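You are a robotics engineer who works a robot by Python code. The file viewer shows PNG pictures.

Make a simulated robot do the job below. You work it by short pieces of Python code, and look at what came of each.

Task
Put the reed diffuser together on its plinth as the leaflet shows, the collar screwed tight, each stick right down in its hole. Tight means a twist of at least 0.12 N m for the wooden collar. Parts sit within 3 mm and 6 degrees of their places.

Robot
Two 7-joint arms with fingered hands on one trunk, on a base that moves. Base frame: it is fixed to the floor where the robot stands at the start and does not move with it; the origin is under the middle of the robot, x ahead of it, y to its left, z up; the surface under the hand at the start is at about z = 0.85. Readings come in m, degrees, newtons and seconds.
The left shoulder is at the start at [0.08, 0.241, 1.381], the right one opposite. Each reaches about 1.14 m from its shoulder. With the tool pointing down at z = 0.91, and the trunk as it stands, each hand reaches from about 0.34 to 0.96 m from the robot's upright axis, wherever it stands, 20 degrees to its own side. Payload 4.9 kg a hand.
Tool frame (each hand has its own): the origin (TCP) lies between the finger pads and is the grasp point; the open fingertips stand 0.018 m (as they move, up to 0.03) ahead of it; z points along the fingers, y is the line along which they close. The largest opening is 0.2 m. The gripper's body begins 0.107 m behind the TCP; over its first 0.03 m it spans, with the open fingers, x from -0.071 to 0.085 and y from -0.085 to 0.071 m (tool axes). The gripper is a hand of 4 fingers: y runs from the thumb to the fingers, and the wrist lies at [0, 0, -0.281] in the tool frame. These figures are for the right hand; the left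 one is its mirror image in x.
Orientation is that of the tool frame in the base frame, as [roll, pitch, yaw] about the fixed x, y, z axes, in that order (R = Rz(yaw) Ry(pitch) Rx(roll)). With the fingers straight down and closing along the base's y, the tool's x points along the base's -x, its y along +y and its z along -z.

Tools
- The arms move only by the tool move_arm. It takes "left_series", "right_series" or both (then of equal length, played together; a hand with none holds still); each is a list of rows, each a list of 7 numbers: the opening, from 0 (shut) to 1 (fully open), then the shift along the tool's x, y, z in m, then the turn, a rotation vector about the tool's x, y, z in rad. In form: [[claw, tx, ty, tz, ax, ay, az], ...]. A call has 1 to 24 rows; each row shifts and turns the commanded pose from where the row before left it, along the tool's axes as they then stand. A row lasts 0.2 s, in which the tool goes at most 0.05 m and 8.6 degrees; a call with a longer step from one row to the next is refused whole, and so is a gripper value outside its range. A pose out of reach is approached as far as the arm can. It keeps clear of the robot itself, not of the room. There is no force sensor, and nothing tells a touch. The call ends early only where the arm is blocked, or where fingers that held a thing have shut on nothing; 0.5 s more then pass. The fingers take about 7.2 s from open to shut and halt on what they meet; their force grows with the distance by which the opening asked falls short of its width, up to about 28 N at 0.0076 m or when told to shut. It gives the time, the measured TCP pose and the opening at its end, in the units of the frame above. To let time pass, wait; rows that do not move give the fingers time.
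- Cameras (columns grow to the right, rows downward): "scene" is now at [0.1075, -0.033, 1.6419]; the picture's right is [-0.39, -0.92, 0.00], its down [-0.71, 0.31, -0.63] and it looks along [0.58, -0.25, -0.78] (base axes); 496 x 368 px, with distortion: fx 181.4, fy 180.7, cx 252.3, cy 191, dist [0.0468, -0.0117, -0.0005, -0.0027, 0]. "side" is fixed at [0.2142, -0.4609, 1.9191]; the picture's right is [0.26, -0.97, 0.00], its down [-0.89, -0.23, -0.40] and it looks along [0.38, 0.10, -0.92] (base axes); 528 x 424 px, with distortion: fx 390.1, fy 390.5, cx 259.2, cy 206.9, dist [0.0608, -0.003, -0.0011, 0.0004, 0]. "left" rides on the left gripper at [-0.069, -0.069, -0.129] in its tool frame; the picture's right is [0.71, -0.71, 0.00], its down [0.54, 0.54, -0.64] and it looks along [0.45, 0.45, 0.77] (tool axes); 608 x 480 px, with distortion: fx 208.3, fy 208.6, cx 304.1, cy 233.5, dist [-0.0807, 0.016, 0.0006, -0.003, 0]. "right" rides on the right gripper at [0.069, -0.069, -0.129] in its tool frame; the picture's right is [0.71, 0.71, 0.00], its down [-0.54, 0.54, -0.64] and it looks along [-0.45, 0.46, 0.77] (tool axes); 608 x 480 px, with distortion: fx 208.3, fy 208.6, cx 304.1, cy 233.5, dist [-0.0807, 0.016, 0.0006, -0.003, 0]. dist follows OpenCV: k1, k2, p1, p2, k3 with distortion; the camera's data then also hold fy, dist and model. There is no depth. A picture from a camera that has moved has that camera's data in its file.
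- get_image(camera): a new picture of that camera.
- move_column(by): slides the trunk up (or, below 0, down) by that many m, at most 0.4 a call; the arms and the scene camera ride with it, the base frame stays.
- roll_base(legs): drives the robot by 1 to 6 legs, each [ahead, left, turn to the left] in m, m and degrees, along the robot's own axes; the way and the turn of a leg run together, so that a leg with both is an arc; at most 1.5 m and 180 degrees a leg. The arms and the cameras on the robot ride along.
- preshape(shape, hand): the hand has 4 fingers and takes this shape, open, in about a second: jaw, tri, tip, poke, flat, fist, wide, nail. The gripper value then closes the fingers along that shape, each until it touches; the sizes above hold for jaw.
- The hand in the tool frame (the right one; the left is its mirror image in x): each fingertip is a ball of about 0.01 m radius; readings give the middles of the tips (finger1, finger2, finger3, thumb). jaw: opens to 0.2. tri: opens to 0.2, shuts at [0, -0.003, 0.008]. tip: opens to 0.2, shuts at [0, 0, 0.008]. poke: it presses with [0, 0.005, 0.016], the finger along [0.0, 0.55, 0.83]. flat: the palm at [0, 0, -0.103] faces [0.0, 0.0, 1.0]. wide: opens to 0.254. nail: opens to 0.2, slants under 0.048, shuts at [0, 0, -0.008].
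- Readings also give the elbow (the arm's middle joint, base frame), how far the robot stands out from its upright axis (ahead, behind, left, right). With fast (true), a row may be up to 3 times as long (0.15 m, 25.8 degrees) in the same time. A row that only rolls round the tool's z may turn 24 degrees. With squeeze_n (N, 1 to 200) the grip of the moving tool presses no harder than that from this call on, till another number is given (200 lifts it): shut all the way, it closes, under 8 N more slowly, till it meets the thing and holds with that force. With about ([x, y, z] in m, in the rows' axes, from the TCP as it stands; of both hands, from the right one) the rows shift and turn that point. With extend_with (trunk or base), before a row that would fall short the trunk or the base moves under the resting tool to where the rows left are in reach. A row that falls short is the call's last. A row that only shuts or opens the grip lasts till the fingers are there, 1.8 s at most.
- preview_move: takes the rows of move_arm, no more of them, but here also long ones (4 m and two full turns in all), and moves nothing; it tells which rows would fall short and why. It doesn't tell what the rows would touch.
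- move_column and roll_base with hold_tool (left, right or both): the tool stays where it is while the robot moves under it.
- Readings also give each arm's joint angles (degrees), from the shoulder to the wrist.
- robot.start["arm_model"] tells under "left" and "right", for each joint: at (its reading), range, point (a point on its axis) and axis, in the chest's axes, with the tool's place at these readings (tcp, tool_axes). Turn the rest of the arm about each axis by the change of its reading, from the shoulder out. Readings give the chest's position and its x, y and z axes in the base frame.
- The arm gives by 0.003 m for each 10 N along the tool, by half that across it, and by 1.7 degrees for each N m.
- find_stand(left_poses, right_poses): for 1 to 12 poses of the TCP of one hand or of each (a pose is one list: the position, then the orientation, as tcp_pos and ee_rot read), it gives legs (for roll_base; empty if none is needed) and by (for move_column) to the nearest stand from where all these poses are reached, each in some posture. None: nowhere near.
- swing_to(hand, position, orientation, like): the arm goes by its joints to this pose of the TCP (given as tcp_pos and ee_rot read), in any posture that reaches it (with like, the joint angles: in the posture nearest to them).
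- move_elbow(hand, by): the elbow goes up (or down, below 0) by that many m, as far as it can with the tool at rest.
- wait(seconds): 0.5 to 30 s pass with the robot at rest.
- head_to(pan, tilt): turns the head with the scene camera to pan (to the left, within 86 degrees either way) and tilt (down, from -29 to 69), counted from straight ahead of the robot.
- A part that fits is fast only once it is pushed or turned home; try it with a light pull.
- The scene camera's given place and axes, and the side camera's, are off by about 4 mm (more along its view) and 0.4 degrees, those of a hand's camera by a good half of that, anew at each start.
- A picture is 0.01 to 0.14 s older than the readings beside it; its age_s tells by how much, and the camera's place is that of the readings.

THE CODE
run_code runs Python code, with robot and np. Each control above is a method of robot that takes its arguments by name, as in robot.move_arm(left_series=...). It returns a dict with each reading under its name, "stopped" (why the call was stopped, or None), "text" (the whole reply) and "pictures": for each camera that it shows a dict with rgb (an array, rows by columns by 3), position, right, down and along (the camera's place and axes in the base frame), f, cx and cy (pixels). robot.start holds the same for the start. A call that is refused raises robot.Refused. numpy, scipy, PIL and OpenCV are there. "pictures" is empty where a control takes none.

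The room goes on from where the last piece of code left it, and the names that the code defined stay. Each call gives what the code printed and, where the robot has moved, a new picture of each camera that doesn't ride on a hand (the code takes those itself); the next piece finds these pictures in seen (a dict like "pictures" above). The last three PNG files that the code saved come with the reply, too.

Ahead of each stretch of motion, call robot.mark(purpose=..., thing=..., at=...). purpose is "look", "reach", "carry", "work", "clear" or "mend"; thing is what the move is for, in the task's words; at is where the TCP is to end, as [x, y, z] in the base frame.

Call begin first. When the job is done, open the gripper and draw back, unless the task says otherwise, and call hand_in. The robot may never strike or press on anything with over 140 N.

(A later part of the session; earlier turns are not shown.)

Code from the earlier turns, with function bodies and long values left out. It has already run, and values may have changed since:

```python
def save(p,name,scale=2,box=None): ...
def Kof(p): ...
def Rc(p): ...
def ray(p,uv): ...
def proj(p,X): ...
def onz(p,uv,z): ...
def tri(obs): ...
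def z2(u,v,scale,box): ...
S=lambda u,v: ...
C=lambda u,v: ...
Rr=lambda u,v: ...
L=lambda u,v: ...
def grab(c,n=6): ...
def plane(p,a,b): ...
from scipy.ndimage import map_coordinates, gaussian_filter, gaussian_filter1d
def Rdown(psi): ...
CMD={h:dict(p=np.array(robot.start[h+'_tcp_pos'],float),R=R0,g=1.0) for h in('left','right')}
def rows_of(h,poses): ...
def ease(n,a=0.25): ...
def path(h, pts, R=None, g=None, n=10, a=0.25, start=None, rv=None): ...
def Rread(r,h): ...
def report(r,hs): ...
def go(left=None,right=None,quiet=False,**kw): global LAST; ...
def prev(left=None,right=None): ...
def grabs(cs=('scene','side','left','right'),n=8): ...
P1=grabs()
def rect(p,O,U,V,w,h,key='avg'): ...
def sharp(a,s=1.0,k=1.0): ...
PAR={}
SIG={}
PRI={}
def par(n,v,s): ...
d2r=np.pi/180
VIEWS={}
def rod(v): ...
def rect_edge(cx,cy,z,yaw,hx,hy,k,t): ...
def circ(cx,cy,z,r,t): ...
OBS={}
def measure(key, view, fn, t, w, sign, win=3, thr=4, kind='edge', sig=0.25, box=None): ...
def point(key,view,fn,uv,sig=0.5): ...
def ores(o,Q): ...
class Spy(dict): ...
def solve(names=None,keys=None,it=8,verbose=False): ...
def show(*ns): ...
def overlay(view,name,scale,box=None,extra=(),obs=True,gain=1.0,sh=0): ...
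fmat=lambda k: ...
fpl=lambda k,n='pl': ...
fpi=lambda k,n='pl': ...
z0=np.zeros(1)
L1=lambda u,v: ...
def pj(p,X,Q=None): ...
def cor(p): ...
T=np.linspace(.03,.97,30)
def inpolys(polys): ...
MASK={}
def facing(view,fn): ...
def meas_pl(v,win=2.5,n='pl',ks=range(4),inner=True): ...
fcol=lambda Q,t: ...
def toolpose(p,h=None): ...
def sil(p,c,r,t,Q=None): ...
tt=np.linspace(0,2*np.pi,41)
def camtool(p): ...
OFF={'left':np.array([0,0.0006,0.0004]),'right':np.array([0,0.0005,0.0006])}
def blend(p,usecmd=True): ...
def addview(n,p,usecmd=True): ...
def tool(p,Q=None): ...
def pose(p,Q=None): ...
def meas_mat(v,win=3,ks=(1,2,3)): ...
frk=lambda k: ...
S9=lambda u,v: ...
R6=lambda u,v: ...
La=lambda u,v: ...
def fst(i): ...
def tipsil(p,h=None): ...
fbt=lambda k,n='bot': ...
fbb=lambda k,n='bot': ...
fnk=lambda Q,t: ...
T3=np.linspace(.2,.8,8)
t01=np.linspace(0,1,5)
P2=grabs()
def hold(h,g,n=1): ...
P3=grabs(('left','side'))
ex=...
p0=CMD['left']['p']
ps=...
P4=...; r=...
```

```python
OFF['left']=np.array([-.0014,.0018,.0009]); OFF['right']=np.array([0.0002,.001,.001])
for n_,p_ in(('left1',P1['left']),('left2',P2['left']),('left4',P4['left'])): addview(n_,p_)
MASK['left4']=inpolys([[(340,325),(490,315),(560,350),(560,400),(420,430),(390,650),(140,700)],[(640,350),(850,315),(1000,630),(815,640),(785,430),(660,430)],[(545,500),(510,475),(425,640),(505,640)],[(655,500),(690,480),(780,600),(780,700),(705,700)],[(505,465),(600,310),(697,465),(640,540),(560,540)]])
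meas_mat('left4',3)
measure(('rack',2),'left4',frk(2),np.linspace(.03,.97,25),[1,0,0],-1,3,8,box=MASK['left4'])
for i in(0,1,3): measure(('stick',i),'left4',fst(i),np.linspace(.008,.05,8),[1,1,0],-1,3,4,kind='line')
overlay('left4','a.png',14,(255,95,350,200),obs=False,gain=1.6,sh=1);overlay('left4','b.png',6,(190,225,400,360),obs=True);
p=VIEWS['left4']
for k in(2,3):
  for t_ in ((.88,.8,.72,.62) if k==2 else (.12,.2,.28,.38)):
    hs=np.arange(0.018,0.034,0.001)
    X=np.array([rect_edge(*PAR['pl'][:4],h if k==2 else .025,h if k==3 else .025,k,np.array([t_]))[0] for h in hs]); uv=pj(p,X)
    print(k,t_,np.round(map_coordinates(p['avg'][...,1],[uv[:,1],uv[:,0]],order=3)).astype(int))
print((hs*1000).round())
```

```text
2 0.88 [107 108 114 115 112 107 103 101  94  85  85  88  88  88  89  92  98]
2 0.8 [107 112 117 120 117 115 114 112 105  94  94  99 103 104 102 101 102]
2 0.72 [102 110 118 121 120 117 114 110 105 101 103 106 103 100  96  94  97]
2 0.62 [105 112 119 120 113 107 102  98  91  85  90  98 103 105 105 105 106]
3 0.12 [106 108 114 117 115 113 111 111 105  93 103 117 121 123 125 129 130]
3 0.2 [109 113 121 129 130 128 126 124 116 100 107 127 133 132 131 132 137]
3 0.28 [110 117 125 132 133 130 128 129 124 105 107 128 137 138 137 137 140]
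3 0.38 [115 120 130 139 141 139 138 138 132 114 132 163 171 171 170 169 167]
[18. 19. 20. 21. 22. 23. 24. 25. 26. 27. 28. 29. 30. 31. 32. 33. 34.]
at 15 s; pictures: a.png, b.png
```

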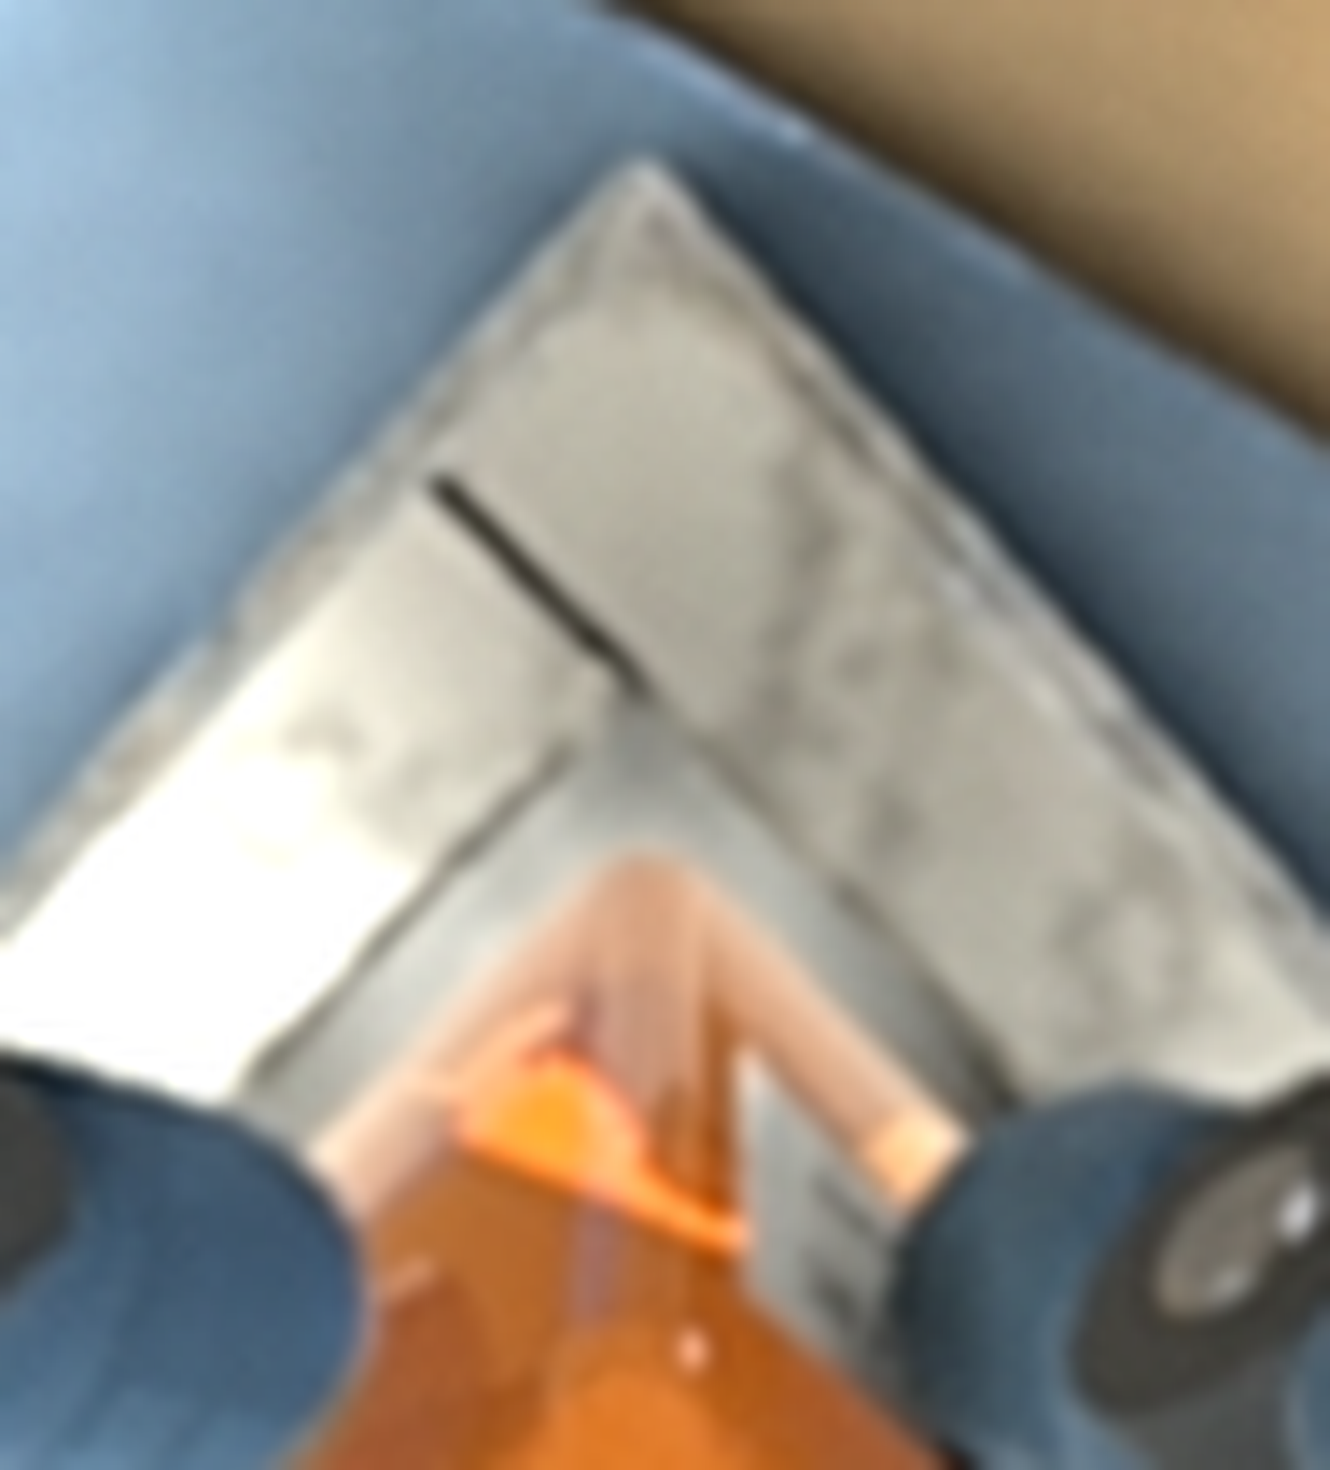

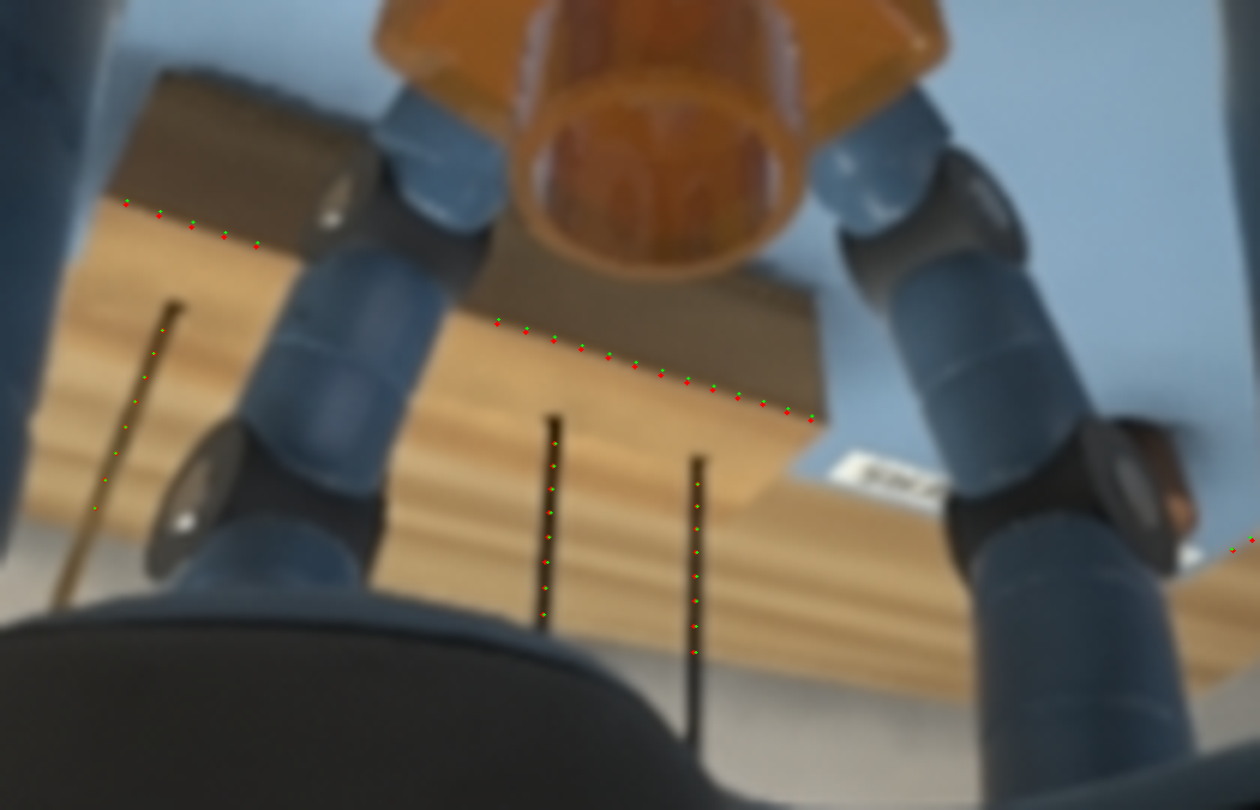

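```python
for k in list(OBS):
    if k[0][0]=='pli': del OBS[k]
PAR['pl'][5]=PRI['pl'][5]=0.0272; SIG['pl'][5]=0.0004
measure(('pli',2),'left4',fpi(2),np.linspace(.55,.9,8),[0,1,0],-1,2,1,kind='line');measure(('pli',3),'left4',fpi(3),np.linspace(.15,.55,8),[0,1,0],-1,2,1,kind='line')
par('slab',[0.046],.002)
fsl=lambda k,n='pl':(lambda Q,t:rect_edge(*Q[n][:2],Q['mat'][2],Q[n][3],Q['slab'][0],Q['slab'][0],k,t))
measure(('slab',2),'left4',fsl(2),np.linspace(.3,.95,10),[1,0,0],-1,3,3);measure(('slab',3),'left4',fsl(3),np.linspace(.05,.65,10),[1,0,-1],-1,3,3)
B6=lambda u,v:z2(u,v,6,(190,225))
point(('init','rack',2),'left4',(lambda Q:frk(2)(Q,z0)[0]),B6(828,425),.5);point(('init','rack',3),'left4',(lambda Q:frk(3)(Q,z0)[0]),B6(104,196),.5)
for i,uv in((0,B6(698,461)),(1,B6(555,420)),(3,B6(174,306))): point(('init','sb',i),'left4',(lambda Q,i=i:fst(i)(Q,z0)[0]),uv,0.6)
# held bottle: origin at its bottom centre, z up; pose in tool frame
par('hb',[0,0,0.0513,0,0,0],[.002,.002,.0005,.02,.02,.03])
FL=np.diag([-1.,1,-1])
def held(Q,view,n,X):
    o,R=tool(VIEWS[view],Q); return o+(Q[n][:3]+X@(rod(Q[n][3:6])@FL).T)@R.T
fh=lambda k,top,view:(lambda Q,t:held(Q,view,'hb',rect_edge(0,0,Q['bdim'][1] if top else .001,0,Q['bdim'][0],Q['bdim'][0],k,t)))
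fhn=lambda view:(lambda Q,t:held(Q,view,'hb',circ(0,0,Q['bdim'][3],Q['bdim'][2],t)))
solve(); PAR['hb'][2]=PRI['hb'][2]=tool(P2['left'])[0][2]-0.0004-PAR['mat'][2]
for it in range(2):
    measure(('hb',0),'left4',fh(0,0,'left4'),np.linspace(.1,.5,8),[-1,0,1],1,3,2);measure(('hb',3),'left4',fh(3,0,'left4'),np.linspace(.5,.9,8),[-1,0,1],1,3,2)
    measure(('hb',1),'left4',fh(1,1,'left4'),np.linspace(.1,.4,8),[-1,0,1],1,3,3);measure(('hb',2),'left4',fh(2,1,'left4'),np.linspace(.6,.9,8),[-1,0,1],1,3,3)
    measure(('hb','n'),'left4',fhn('left4'),np.radians(np.linspace(50,220,14)),[-1,0,1],1,3,3)
    solve()
show('hb','bdim','mat','pl','slab','col','m_left','v_left2','v_left4','i_left')
for k,o in OBS.items():
    if k[1]=='left4': print(k,len(o['t']),np.median(ores(o,PAR)).round(2))
B=held(PAR,'left4','hb',np.array([[0,0,0],[1,0,0],[0,0,1.]])); print('bottom',B[0],'yaw',np.degrees(np.arctan2(*(B[1]-B[0])[1::-1])),'axis',B[2]-B[0],'plinth yaw',PAR['pl'][3]/d2r, tool(P4['left'])[0])
overlay('left4','a.png',7,(215,95,395,290),[fh(k,t_,'left4')(PAR,t01) for k in range(4) for t_ in (0,1)]+[fhn('left4')(PAR,tt)]);
```

```text
hb [0.0005 0.0007 0.0511 0.0025 0.0106 0.0046] +- [0.0004 0.0004 0.0005 0.0089 0.0085 0.0078]
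bdim [0.0251 0.0611 0.0153 0.0828] +- [0.0001 0.0003 0.0002 0.0004]
mat [ 0.6159 -0.1782  0.8569  0.177   0.1396  0.1991] +- [0.0005 0.0004 0.0008 0.002  0.0004 0.0004]
pl [ 0.5628 -0.3178  0.8877 -0.1259  0.0451  0.0273] +- [0.0004 0.0004 0.0008 0.0028 0.0001 0.0002]
slab [0.0452] +- [0.0002]
col [ 0.6766 -0.0518  0.8821  0.0211] +- [0.0005 0.0005 0.0019 0.0002]
m_left [ 0.0014 -0.0011  0.0085  0.0009  0.0044  0.0009] +- [0.0005 0.0007 0.0008 0.0016 0.0019 0.0015]
v_left2 [-0.0004 -0.0002 -0.0004 -0.0001  0.0012  0.0001] +- [0.0003 0.0003 0.0003 0.001  0.0011 0.0009]
v_left4 [ 0.     -0.     -0.0003 -0.0003  0.0001  0.0008] +- [0.0004 0.0004 0.0003 0.0011 0.0012 0.0009]
i_left [ 0.0017 -0.0003 -0.5991 -0.6785 -0.0014] +- [0.0014 0.0004 0.3369 0.3734 0.0008]
(('mat', 1), 'left4') 9 0.02
(('mat', 2), 'left4') 24 -0.04
(('mat', 3), 'left4') 8 0.04
(('rack', 2), 'left4') 18 0.07
(('stick', 0), 'left4') 8 -0.08
(('stick', 1), 'left4') 8 0.02
(('stick', 3), 'left4') 8 0.01
(('pli', 2), 'left4') 8 0.08
(('pli', 3), 'left4') 8 -0.18
(('slab', 2), 'left4') 10 -0.12
(('slab', 3), 'left4') 10 0.13
(('init', 'rack', 2), 'left4') 2 0.23
(('init', 'rack', 3), 'left4') 2 -0.49
(('init', 'sb', 0), 'left4') 2 -0.22
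(('init', 'sb', 1), 'left4') 2 -0.05
(('init', 'sb', 3), 'left4') 2 -0.2
(('hb', 0), 'left4') 7 -0.03
(('hb', 3), 'left4') 8 -0.07
(('hb', 1), 'left4') 8 -0.03
(('hb', 2), 'left4') 8 -0.05
(('hb', 'n'), 'left4') 14 0.02
bottom [ 0.5634 -0.3167  0.8994] yaw -97.18038180547273 axis [ 0.0007 -0.0115  0.9999] plinth yaw -7.215301263622878 [ 0.5626 -0.3172  0.9505]
at 15 s; pictures: a.png
```

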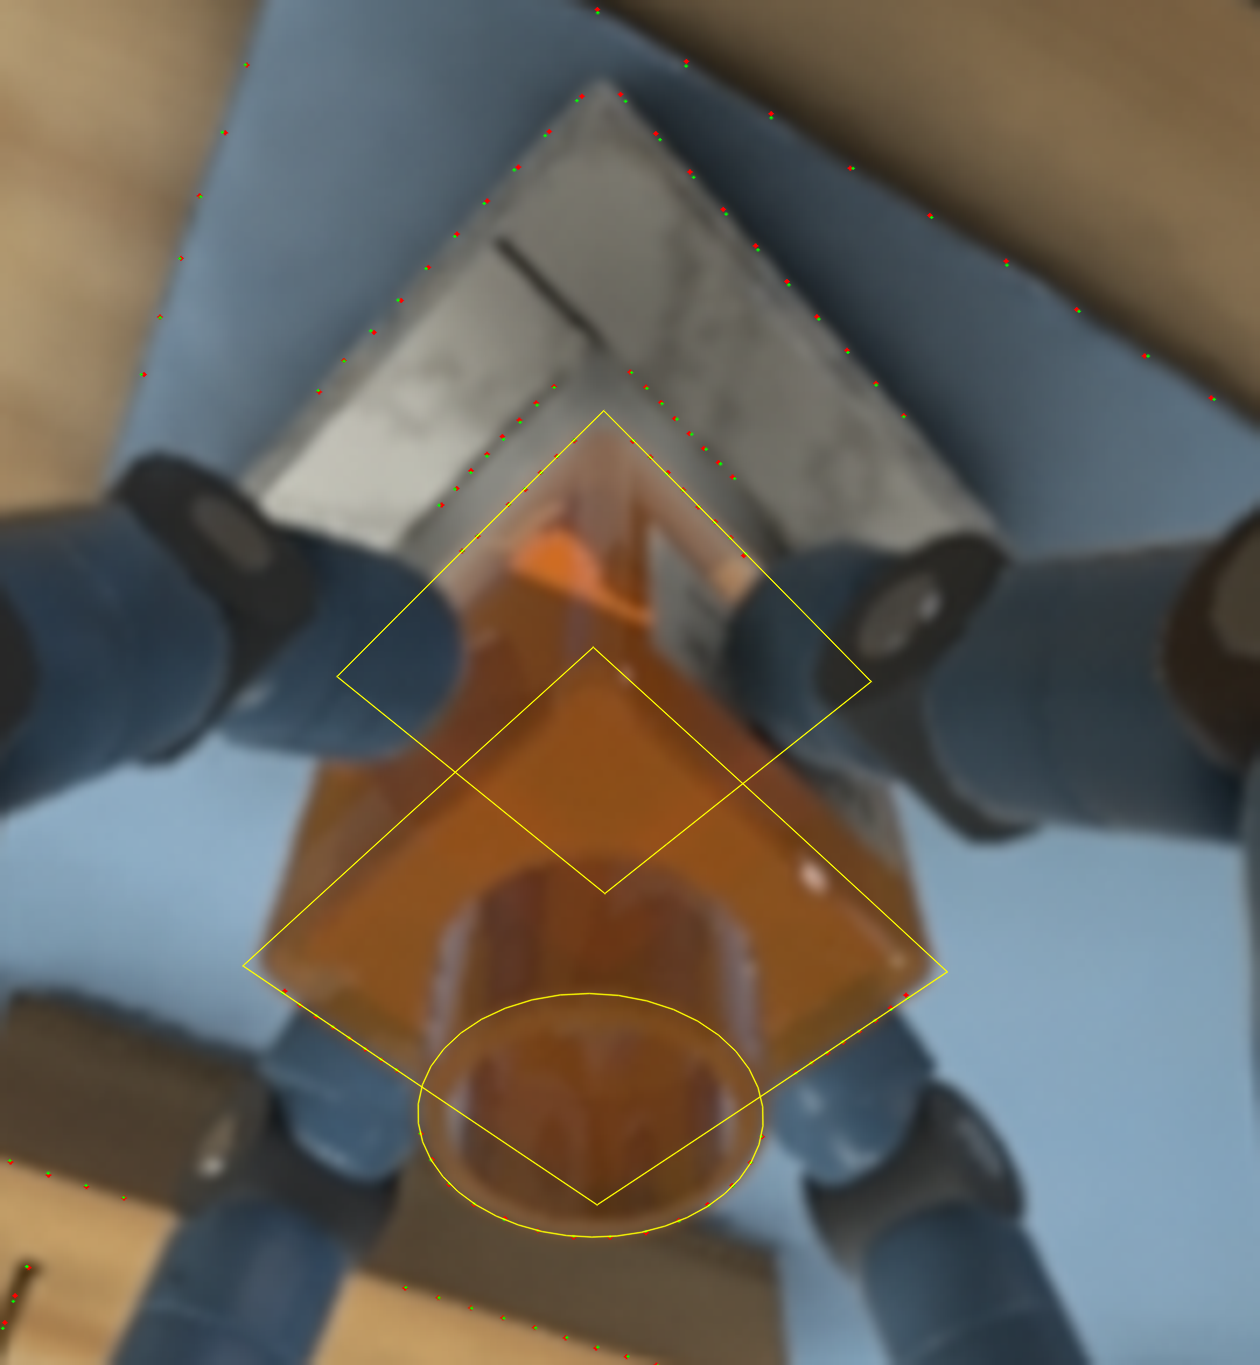

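```python
p0=CMD['left']['p'].copy(); d=np.array([-.0006,-.0009,0])
r=go(left=path('left',[p0+d+[0,0,-.003],p0+d+[0,0,-.018],p0+d+[0,0,-.028]],None,0.0,n=8))
P5=grabs(('left','side')); addview('left5',P5['left'],False); print(camtool(P5['left'])[0])
MASK['left5']=MASK['left4']; meas_mat('left5',3); measure(('rack',2),'left5',frk(2),np.linspace(.03,.97,25),[1,0,0],-1,3,8,box=MASK['left4'])
for i in(0,1,3): measure(('stick',i),'left5',fst(i),np.linspace(.008,.04,8),[1,1,0],-1,3,4,kind='line')
solve(['v_left5']); print('tool',tool(P5['left'])[0],'cmd',CMD['left']['p']+OFF['left'],'bottom',held(PAR,'left5','hb',np.zeros((1,3))))
exp=[fpl(k)(PAR,t01) for k in range(4)]+[fpi(k)(PAR,t01) for k in range(4)]+[fsl(k)(PAR,t01) for k in (2,3)]
overlay('left5','a.png',6,(205,85,405,330),exp+[fh(k,1,'left5')(PAR,t01) for k in range(4)]+[fhn('left5')(PAR,tt)],gain=1.3);
```

```text
t 17.0 stopped None
left pos [0.5628, -0.3174, 0.9242] rot [179.9, 0.0, 83.1] gap 0.0473 | err mm [-0.6  2.5  2.2] deg [-0.01 -0.1   0.3 ]
  joints [-16.3, 85.1, -106.8, 70.2, -89.3, 72.4, -99.7] elbow [0.498, 0.0795, 1.3303] tips [[-0.0334, 0.001, 0.0075], [0.0003, 0.0337, 0.0073], [0.0327, 0.0018, 0.0078], [-0.0001, -0.032, 0.0085]]
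[ 0.564  -0.3177  0.9248]
tool [ 0.5629 -0.3173  0.9238] cmd [ 0.562  -0.3181  0.9229] bottom [[ 0.5638 -0.3169  0.8727]]
at 17 s; pictures: scene, side, a.png
```

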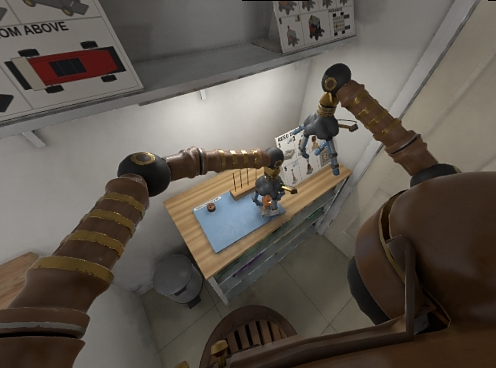

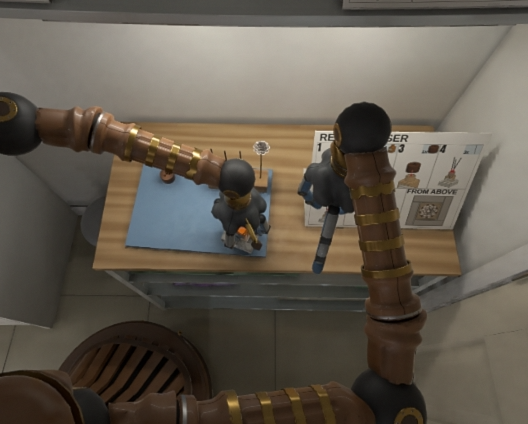

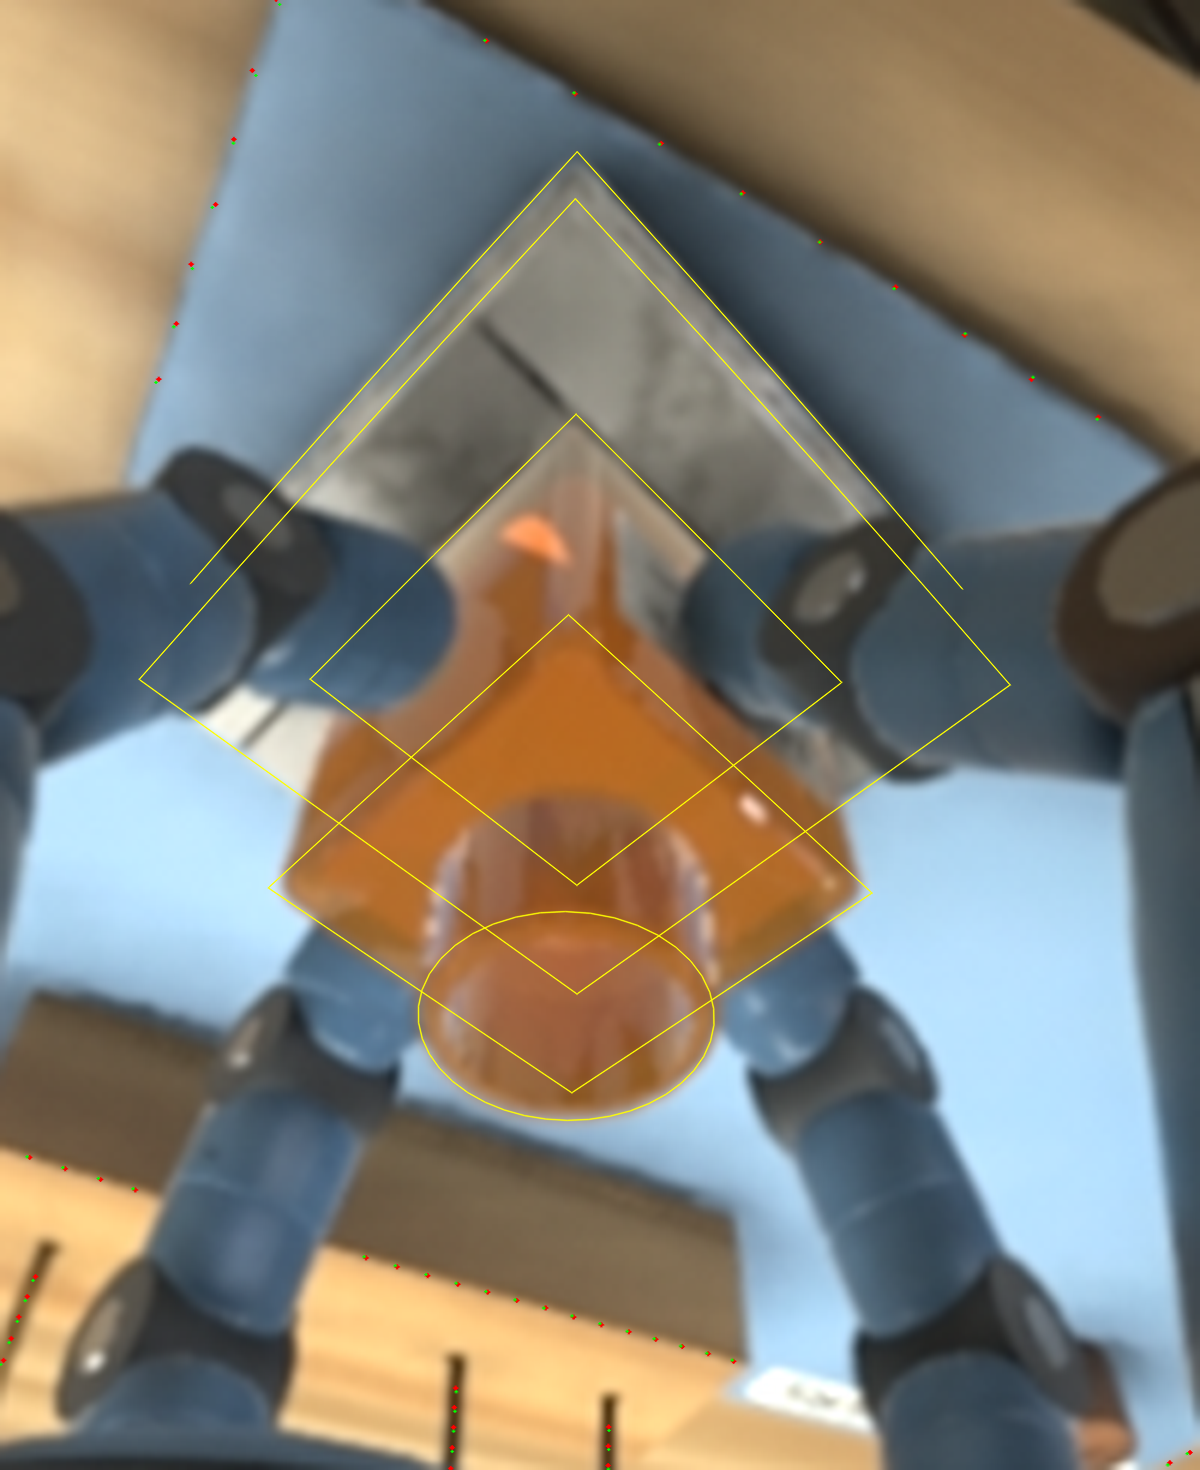

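```python
robot.mark(purpose="work",thing="bottle",at=[0.563,-0.318,0.923])
p0=CMD['left']['p'].copy()
r=go(left=path('left',[p0+[0.0004,0.0004,-.005]],None,0.0,n=3))
def loc_left(name,mask='left4',sticks=(0,1,3)):
    p=grabs(('left',))['left']; addview(name,p,False); SIG['v_'+name][:3]=.001; SIG['v_'+name][3:]=.15*d2r
    MASK[name]=MASK[mask]
    for it in range(2):
        meas_mat(name,4); measure(('rack',2),name,frk(2),np.linspace(.03,.97,25),[1,0,0],-1,4,8,box=MASK[name])
        for i in sticks: measure(('stick',i),name,fst(i),np.linspace(.008,.04,8),[1,1,0],-1,3,4,kind='line')
        solve(['v_'+name])
    print('tool',tool(p)[0],'cmd',CMD['left']['p']+OFF['left']); return p
p=loc_left('left6')
overlay('left6','a.png',6,(205,85,405,330),exp+[fh(k,1,'left6')(PAR,t01) for k in range(4)]+[fhn('left6')(PAR,tt)],gain=1.3);
```

```text
t 17.7 stopped None
left pos [0.5633, -0.3168, 0.9236] rot [179.7, 0.0, 83.1] gap 0.0478 | err mm [-0.5  2.7  6.6] deg [-0.04 -0.3   0.3 ]
  joints [-16.4, 85.0, -106.8, 70.1, -89.5, 72.2, -99.7] elbow [0.4935, 0.0774, 1.3334] tips [[-0.0325, 0.0015, 0.0087], [0.0003, 0.0337, 0.0073], [0.0327, 0.0018, 0.0078], [0.0002, -0.0319, 0.0069]]
tool [ 0.5629 -0.3174  0.9231] cmd [ 0.5624 -0.3177  0.9179]
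at 18 s; pictures: scene, side, a.png
```

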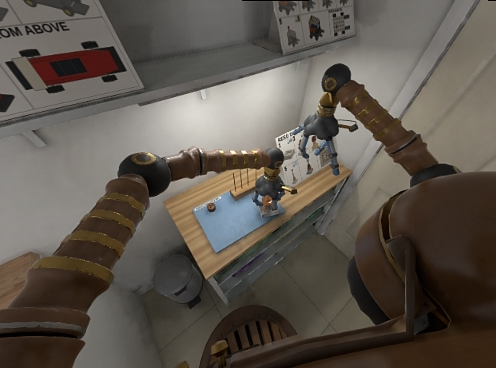

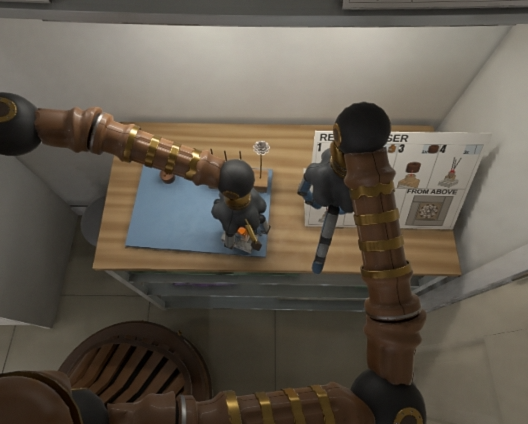

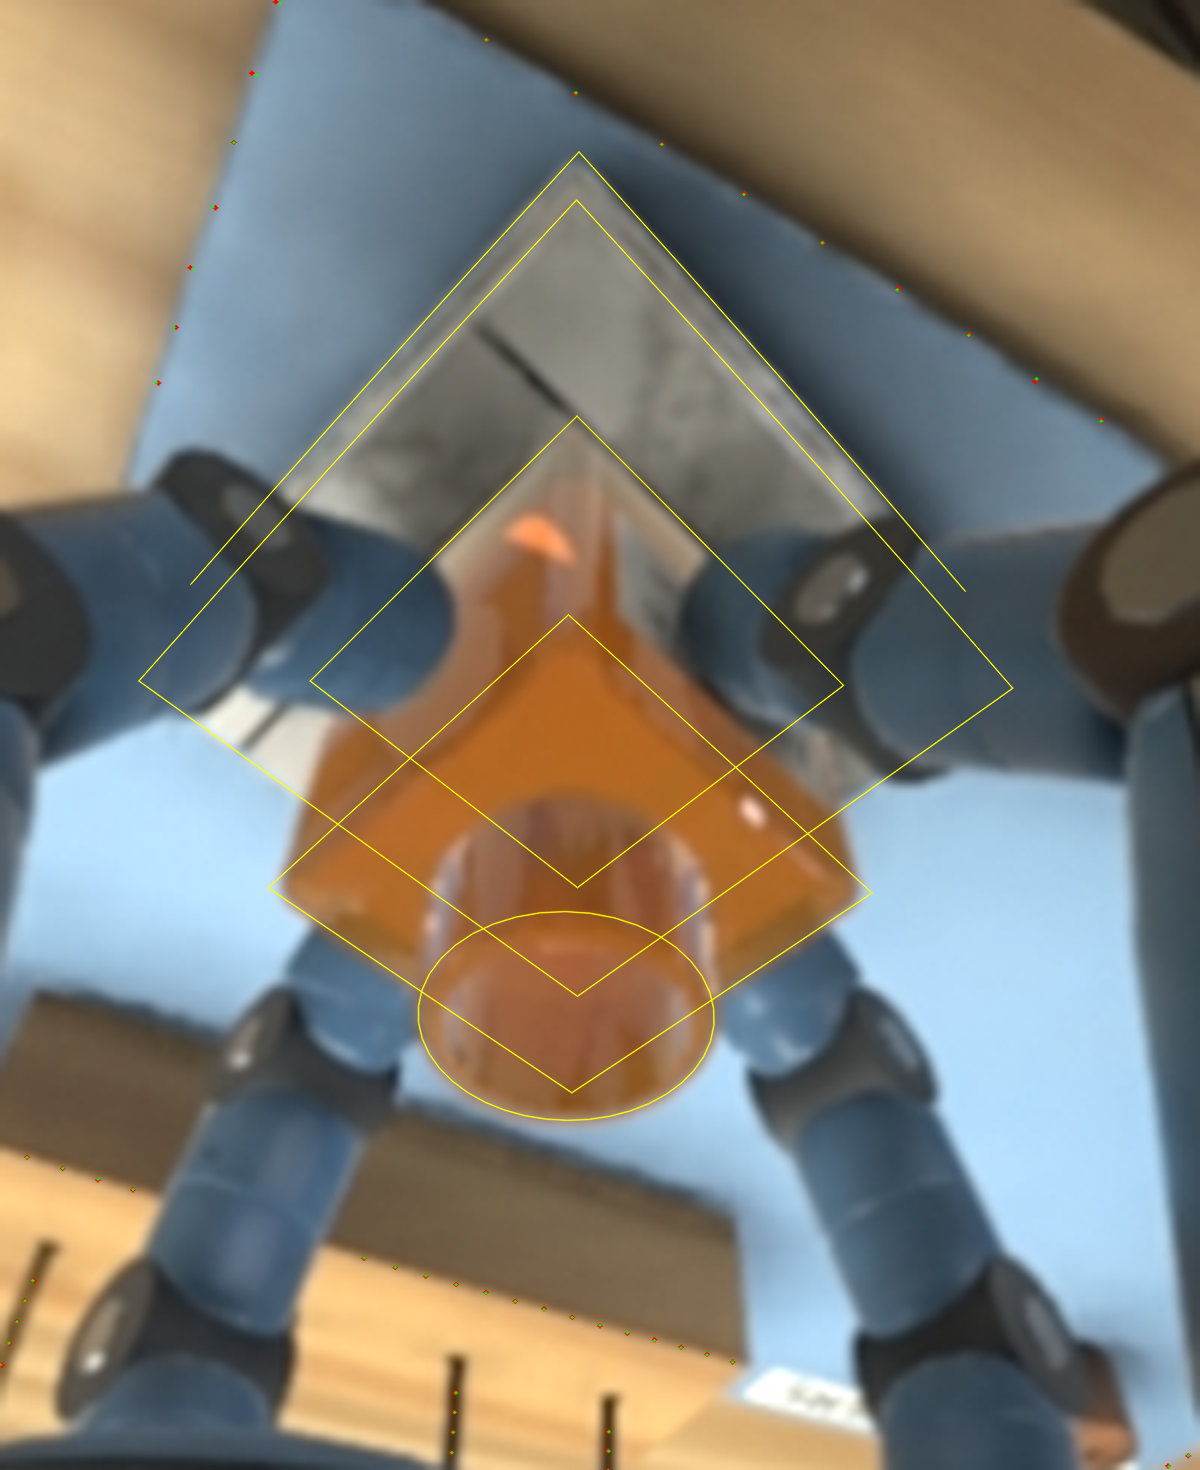

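```python
p0=CMD['left']['p'].copy()
r=go(left=path('left',[p0+[0,0,.0078]],None,0.0,n=3))
p=loc_left('left7')
overlay('left7','a.png',6,(205,85,405,330),exp+[fh(k,1,'left7')(PAR,t01) for k in range(4)]+[fhn('left7')(PAR,tt)],gain=1.3);
```

```text
t 18.6 stopped None
left pos [0.5625, -0.3164, 0.9245] rot [180.0, -0.1, 83.1] gap 0.0481 | err mm [-1.3  3.1 -0.3] deg [ 0.1  -0.01  0.3 ]
  joints [-16.3, 85.2, -106.7, 70.2, -89.2, 72.5, -99.8] elbow [0.4949, 0.0803, 1.333] tips [[-0.0328, 0.0016, 0.0081], [0.0003, 0.0337, 0.0073], [0.0327, 0.0018, 0.0078], [0.0002, -0.0319, 0.0069]]
tool [ 0.5631 -0.317   0.924 ] cmd [ 0.5624 -0.3177  0.9257]
at 19 s; pictures: scene, side, a.png
```

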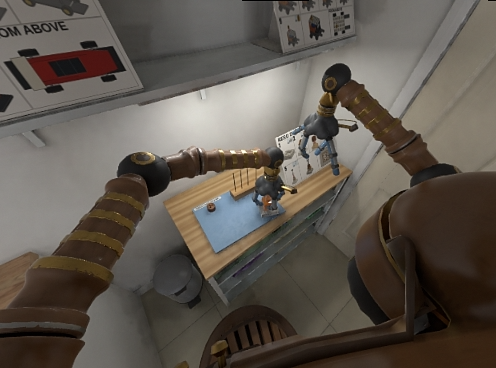

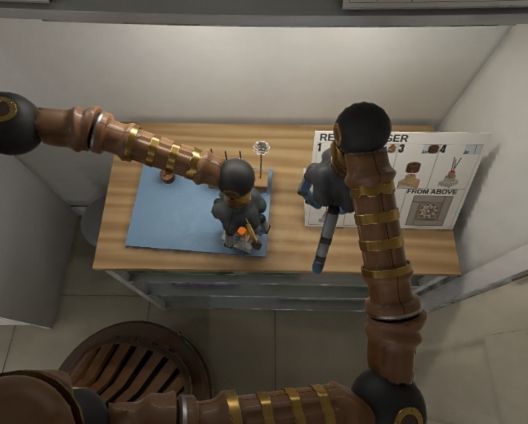

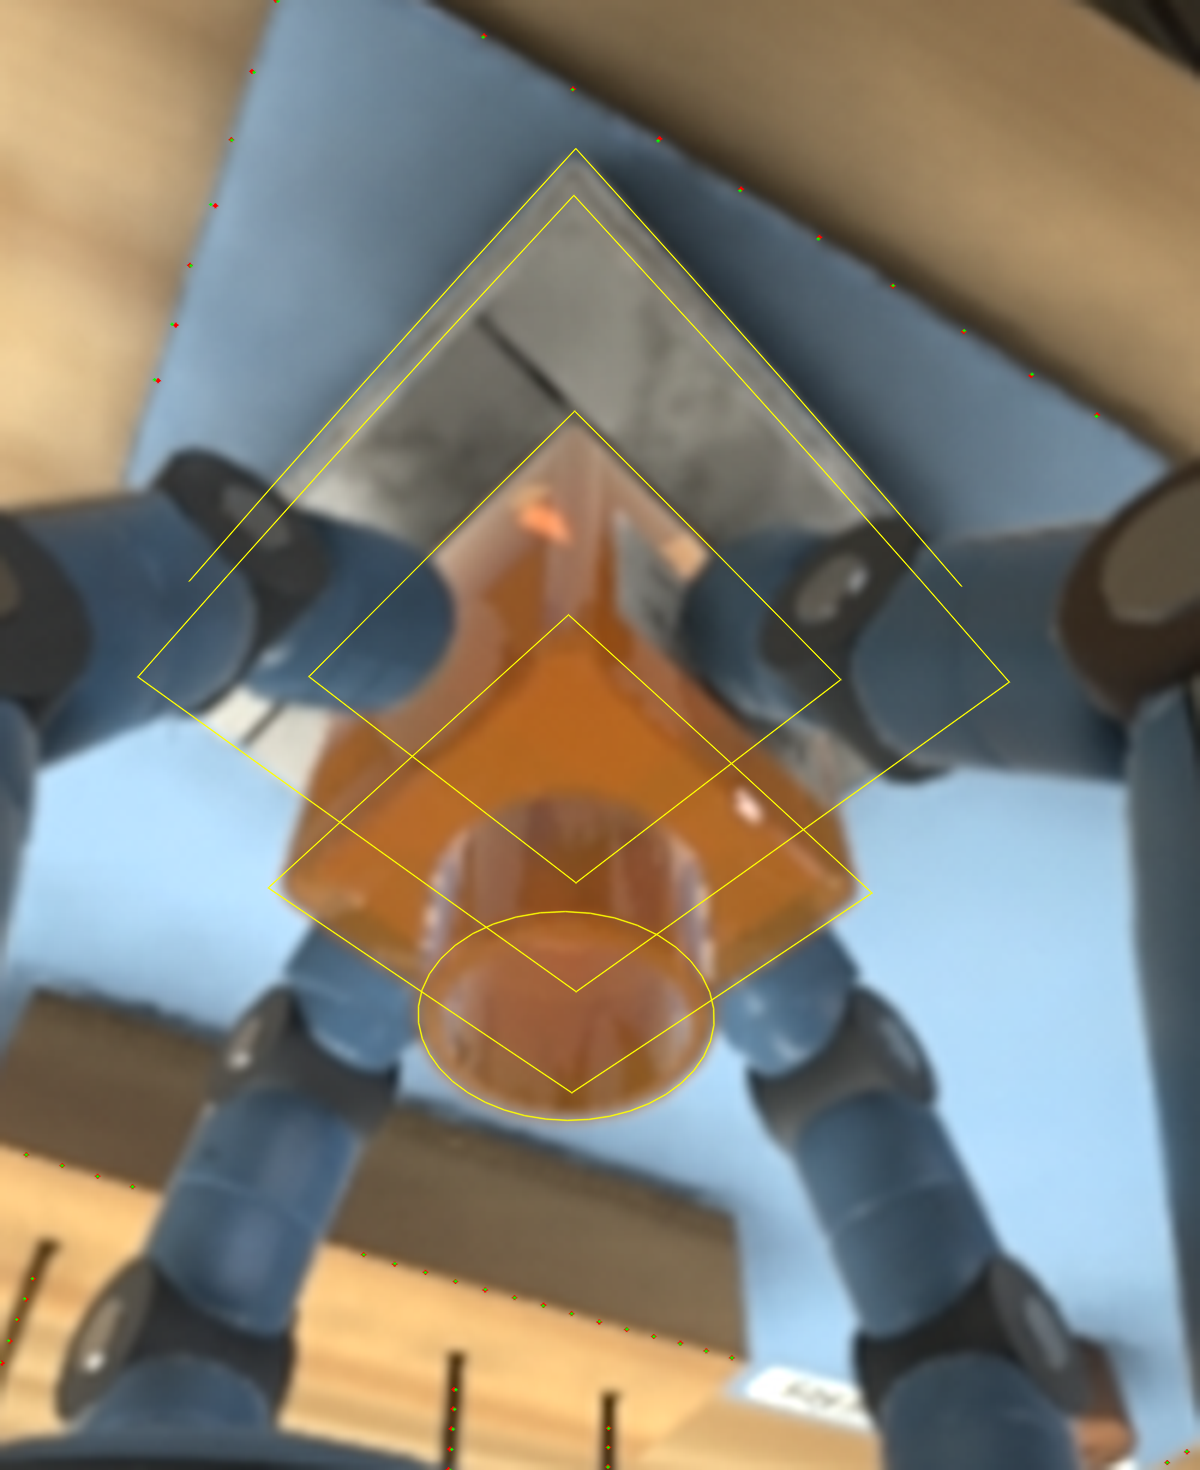

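```python
robot.mark(purpose="clear",thing="bottle",at=[0.563,-0.318,0.985])
p0=CMD['left']['p'].copy()+[0.0004,0.0004,-.0015]
r=go(left=[(p0,CMD['left']['R'],0.0),(p0,CMD['left']['R'],0.34)],quiet=True); print(r['left_finger_gap'])
r=go(left=path('left',[p0+[0,0,.062]],None,0.34,n=4),quiet=True)
P8=grabs(('left',)); 
tgt=np.array([0.6766,-0.0518,0.925])-OFF['left']
ps=path('left',[[0.56,-0.27,1.01],[0.56,-0.10,0.99],tgt+[-.01,0,.04],tgt],None,0.32,n=24,a=0.12,rv=np.radians([0,0,177.2]))
print(np.abs(np.array(rows_of('left',ps))).max(0))
r=prev(left=ps)
if 'every row' in r['text']:
    robot.mark(purpose="reach",thing="wooden collar",at=[0.677,-0.052,0.883])
    r=go(left=ps)
    P9=grabs(); addview('left9',P9['left']); addview('left8',P8['left']); addview('right9',P9['right']); addview('side9',P9['side'])
    overlay('left9','a.png',6,(205,105,405,305),[fcol(PAR,tt),circ(*PAR['col'][:2],PAR['mat'][2],PAR['col'][3],tt)],gain=1.2)
    par('bot2',[*PAR['pl'][:2],PAR['pl'][3],0.8727],[.002,.002,.03,.002])
    fb2=lambda k:(lambda Q,t:rect_edge(*Q['bot2'][:2],Q['bot2'][3]+Q['bdim'][1],Q['bot2'][2],Q['bdim'][0],Q['bdim'][0],k,t))
    fn2=lambda Q,t:circ(*Q['bot2'][:2],Q['bot2'][3]+Q['bdim'][3],Q['bdim'][2],t)
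    ex2=[fb2(k)(PAR,t01) for k in range(4)]+[fn2(PAR,tt)]
    overlay('left8','b.png',6,(205,75,405,295),exp+ex2,gain=1.2);overlay('right9','c.png',10,(325,145,425,245),exp+ex2,gain=1.2);
```

```text
0.067
[0.3392 0.0159 0.019  0.0068 0.     0.     0.1464]
every row is in reach
left fingertips at the last pose, as now bent (base frame): [[0.684, -0.008, 0.917], [0.634, -0.044, 0.917], [0.668, -0.094, 0.917], [0.72, -0.059, 0.917]]
t 26.4 stopped None
left pos [0.6778, -0.0521, 0.9247] rot [179.8, 0.0, -99.9] gap 0.0641 | err mm [-0.2  1.5  0.6] deg [0.03 0.2  0.1 ]
  joints [13.3, 89.8, -111.9, 87.0, -89.1, 68.0, 63.6] elbow [0.524, 0.307, 1.3613] tips [[-0.0423, -0.0003, 0.0084], [0.0003, 0.0415, 0.008], [0.0416, -0.0008, 0.0081], [0.0001, -0.0416, 0.0088]]
at 26 s; pictures: scene, side, a.png, b.png, c.png
```

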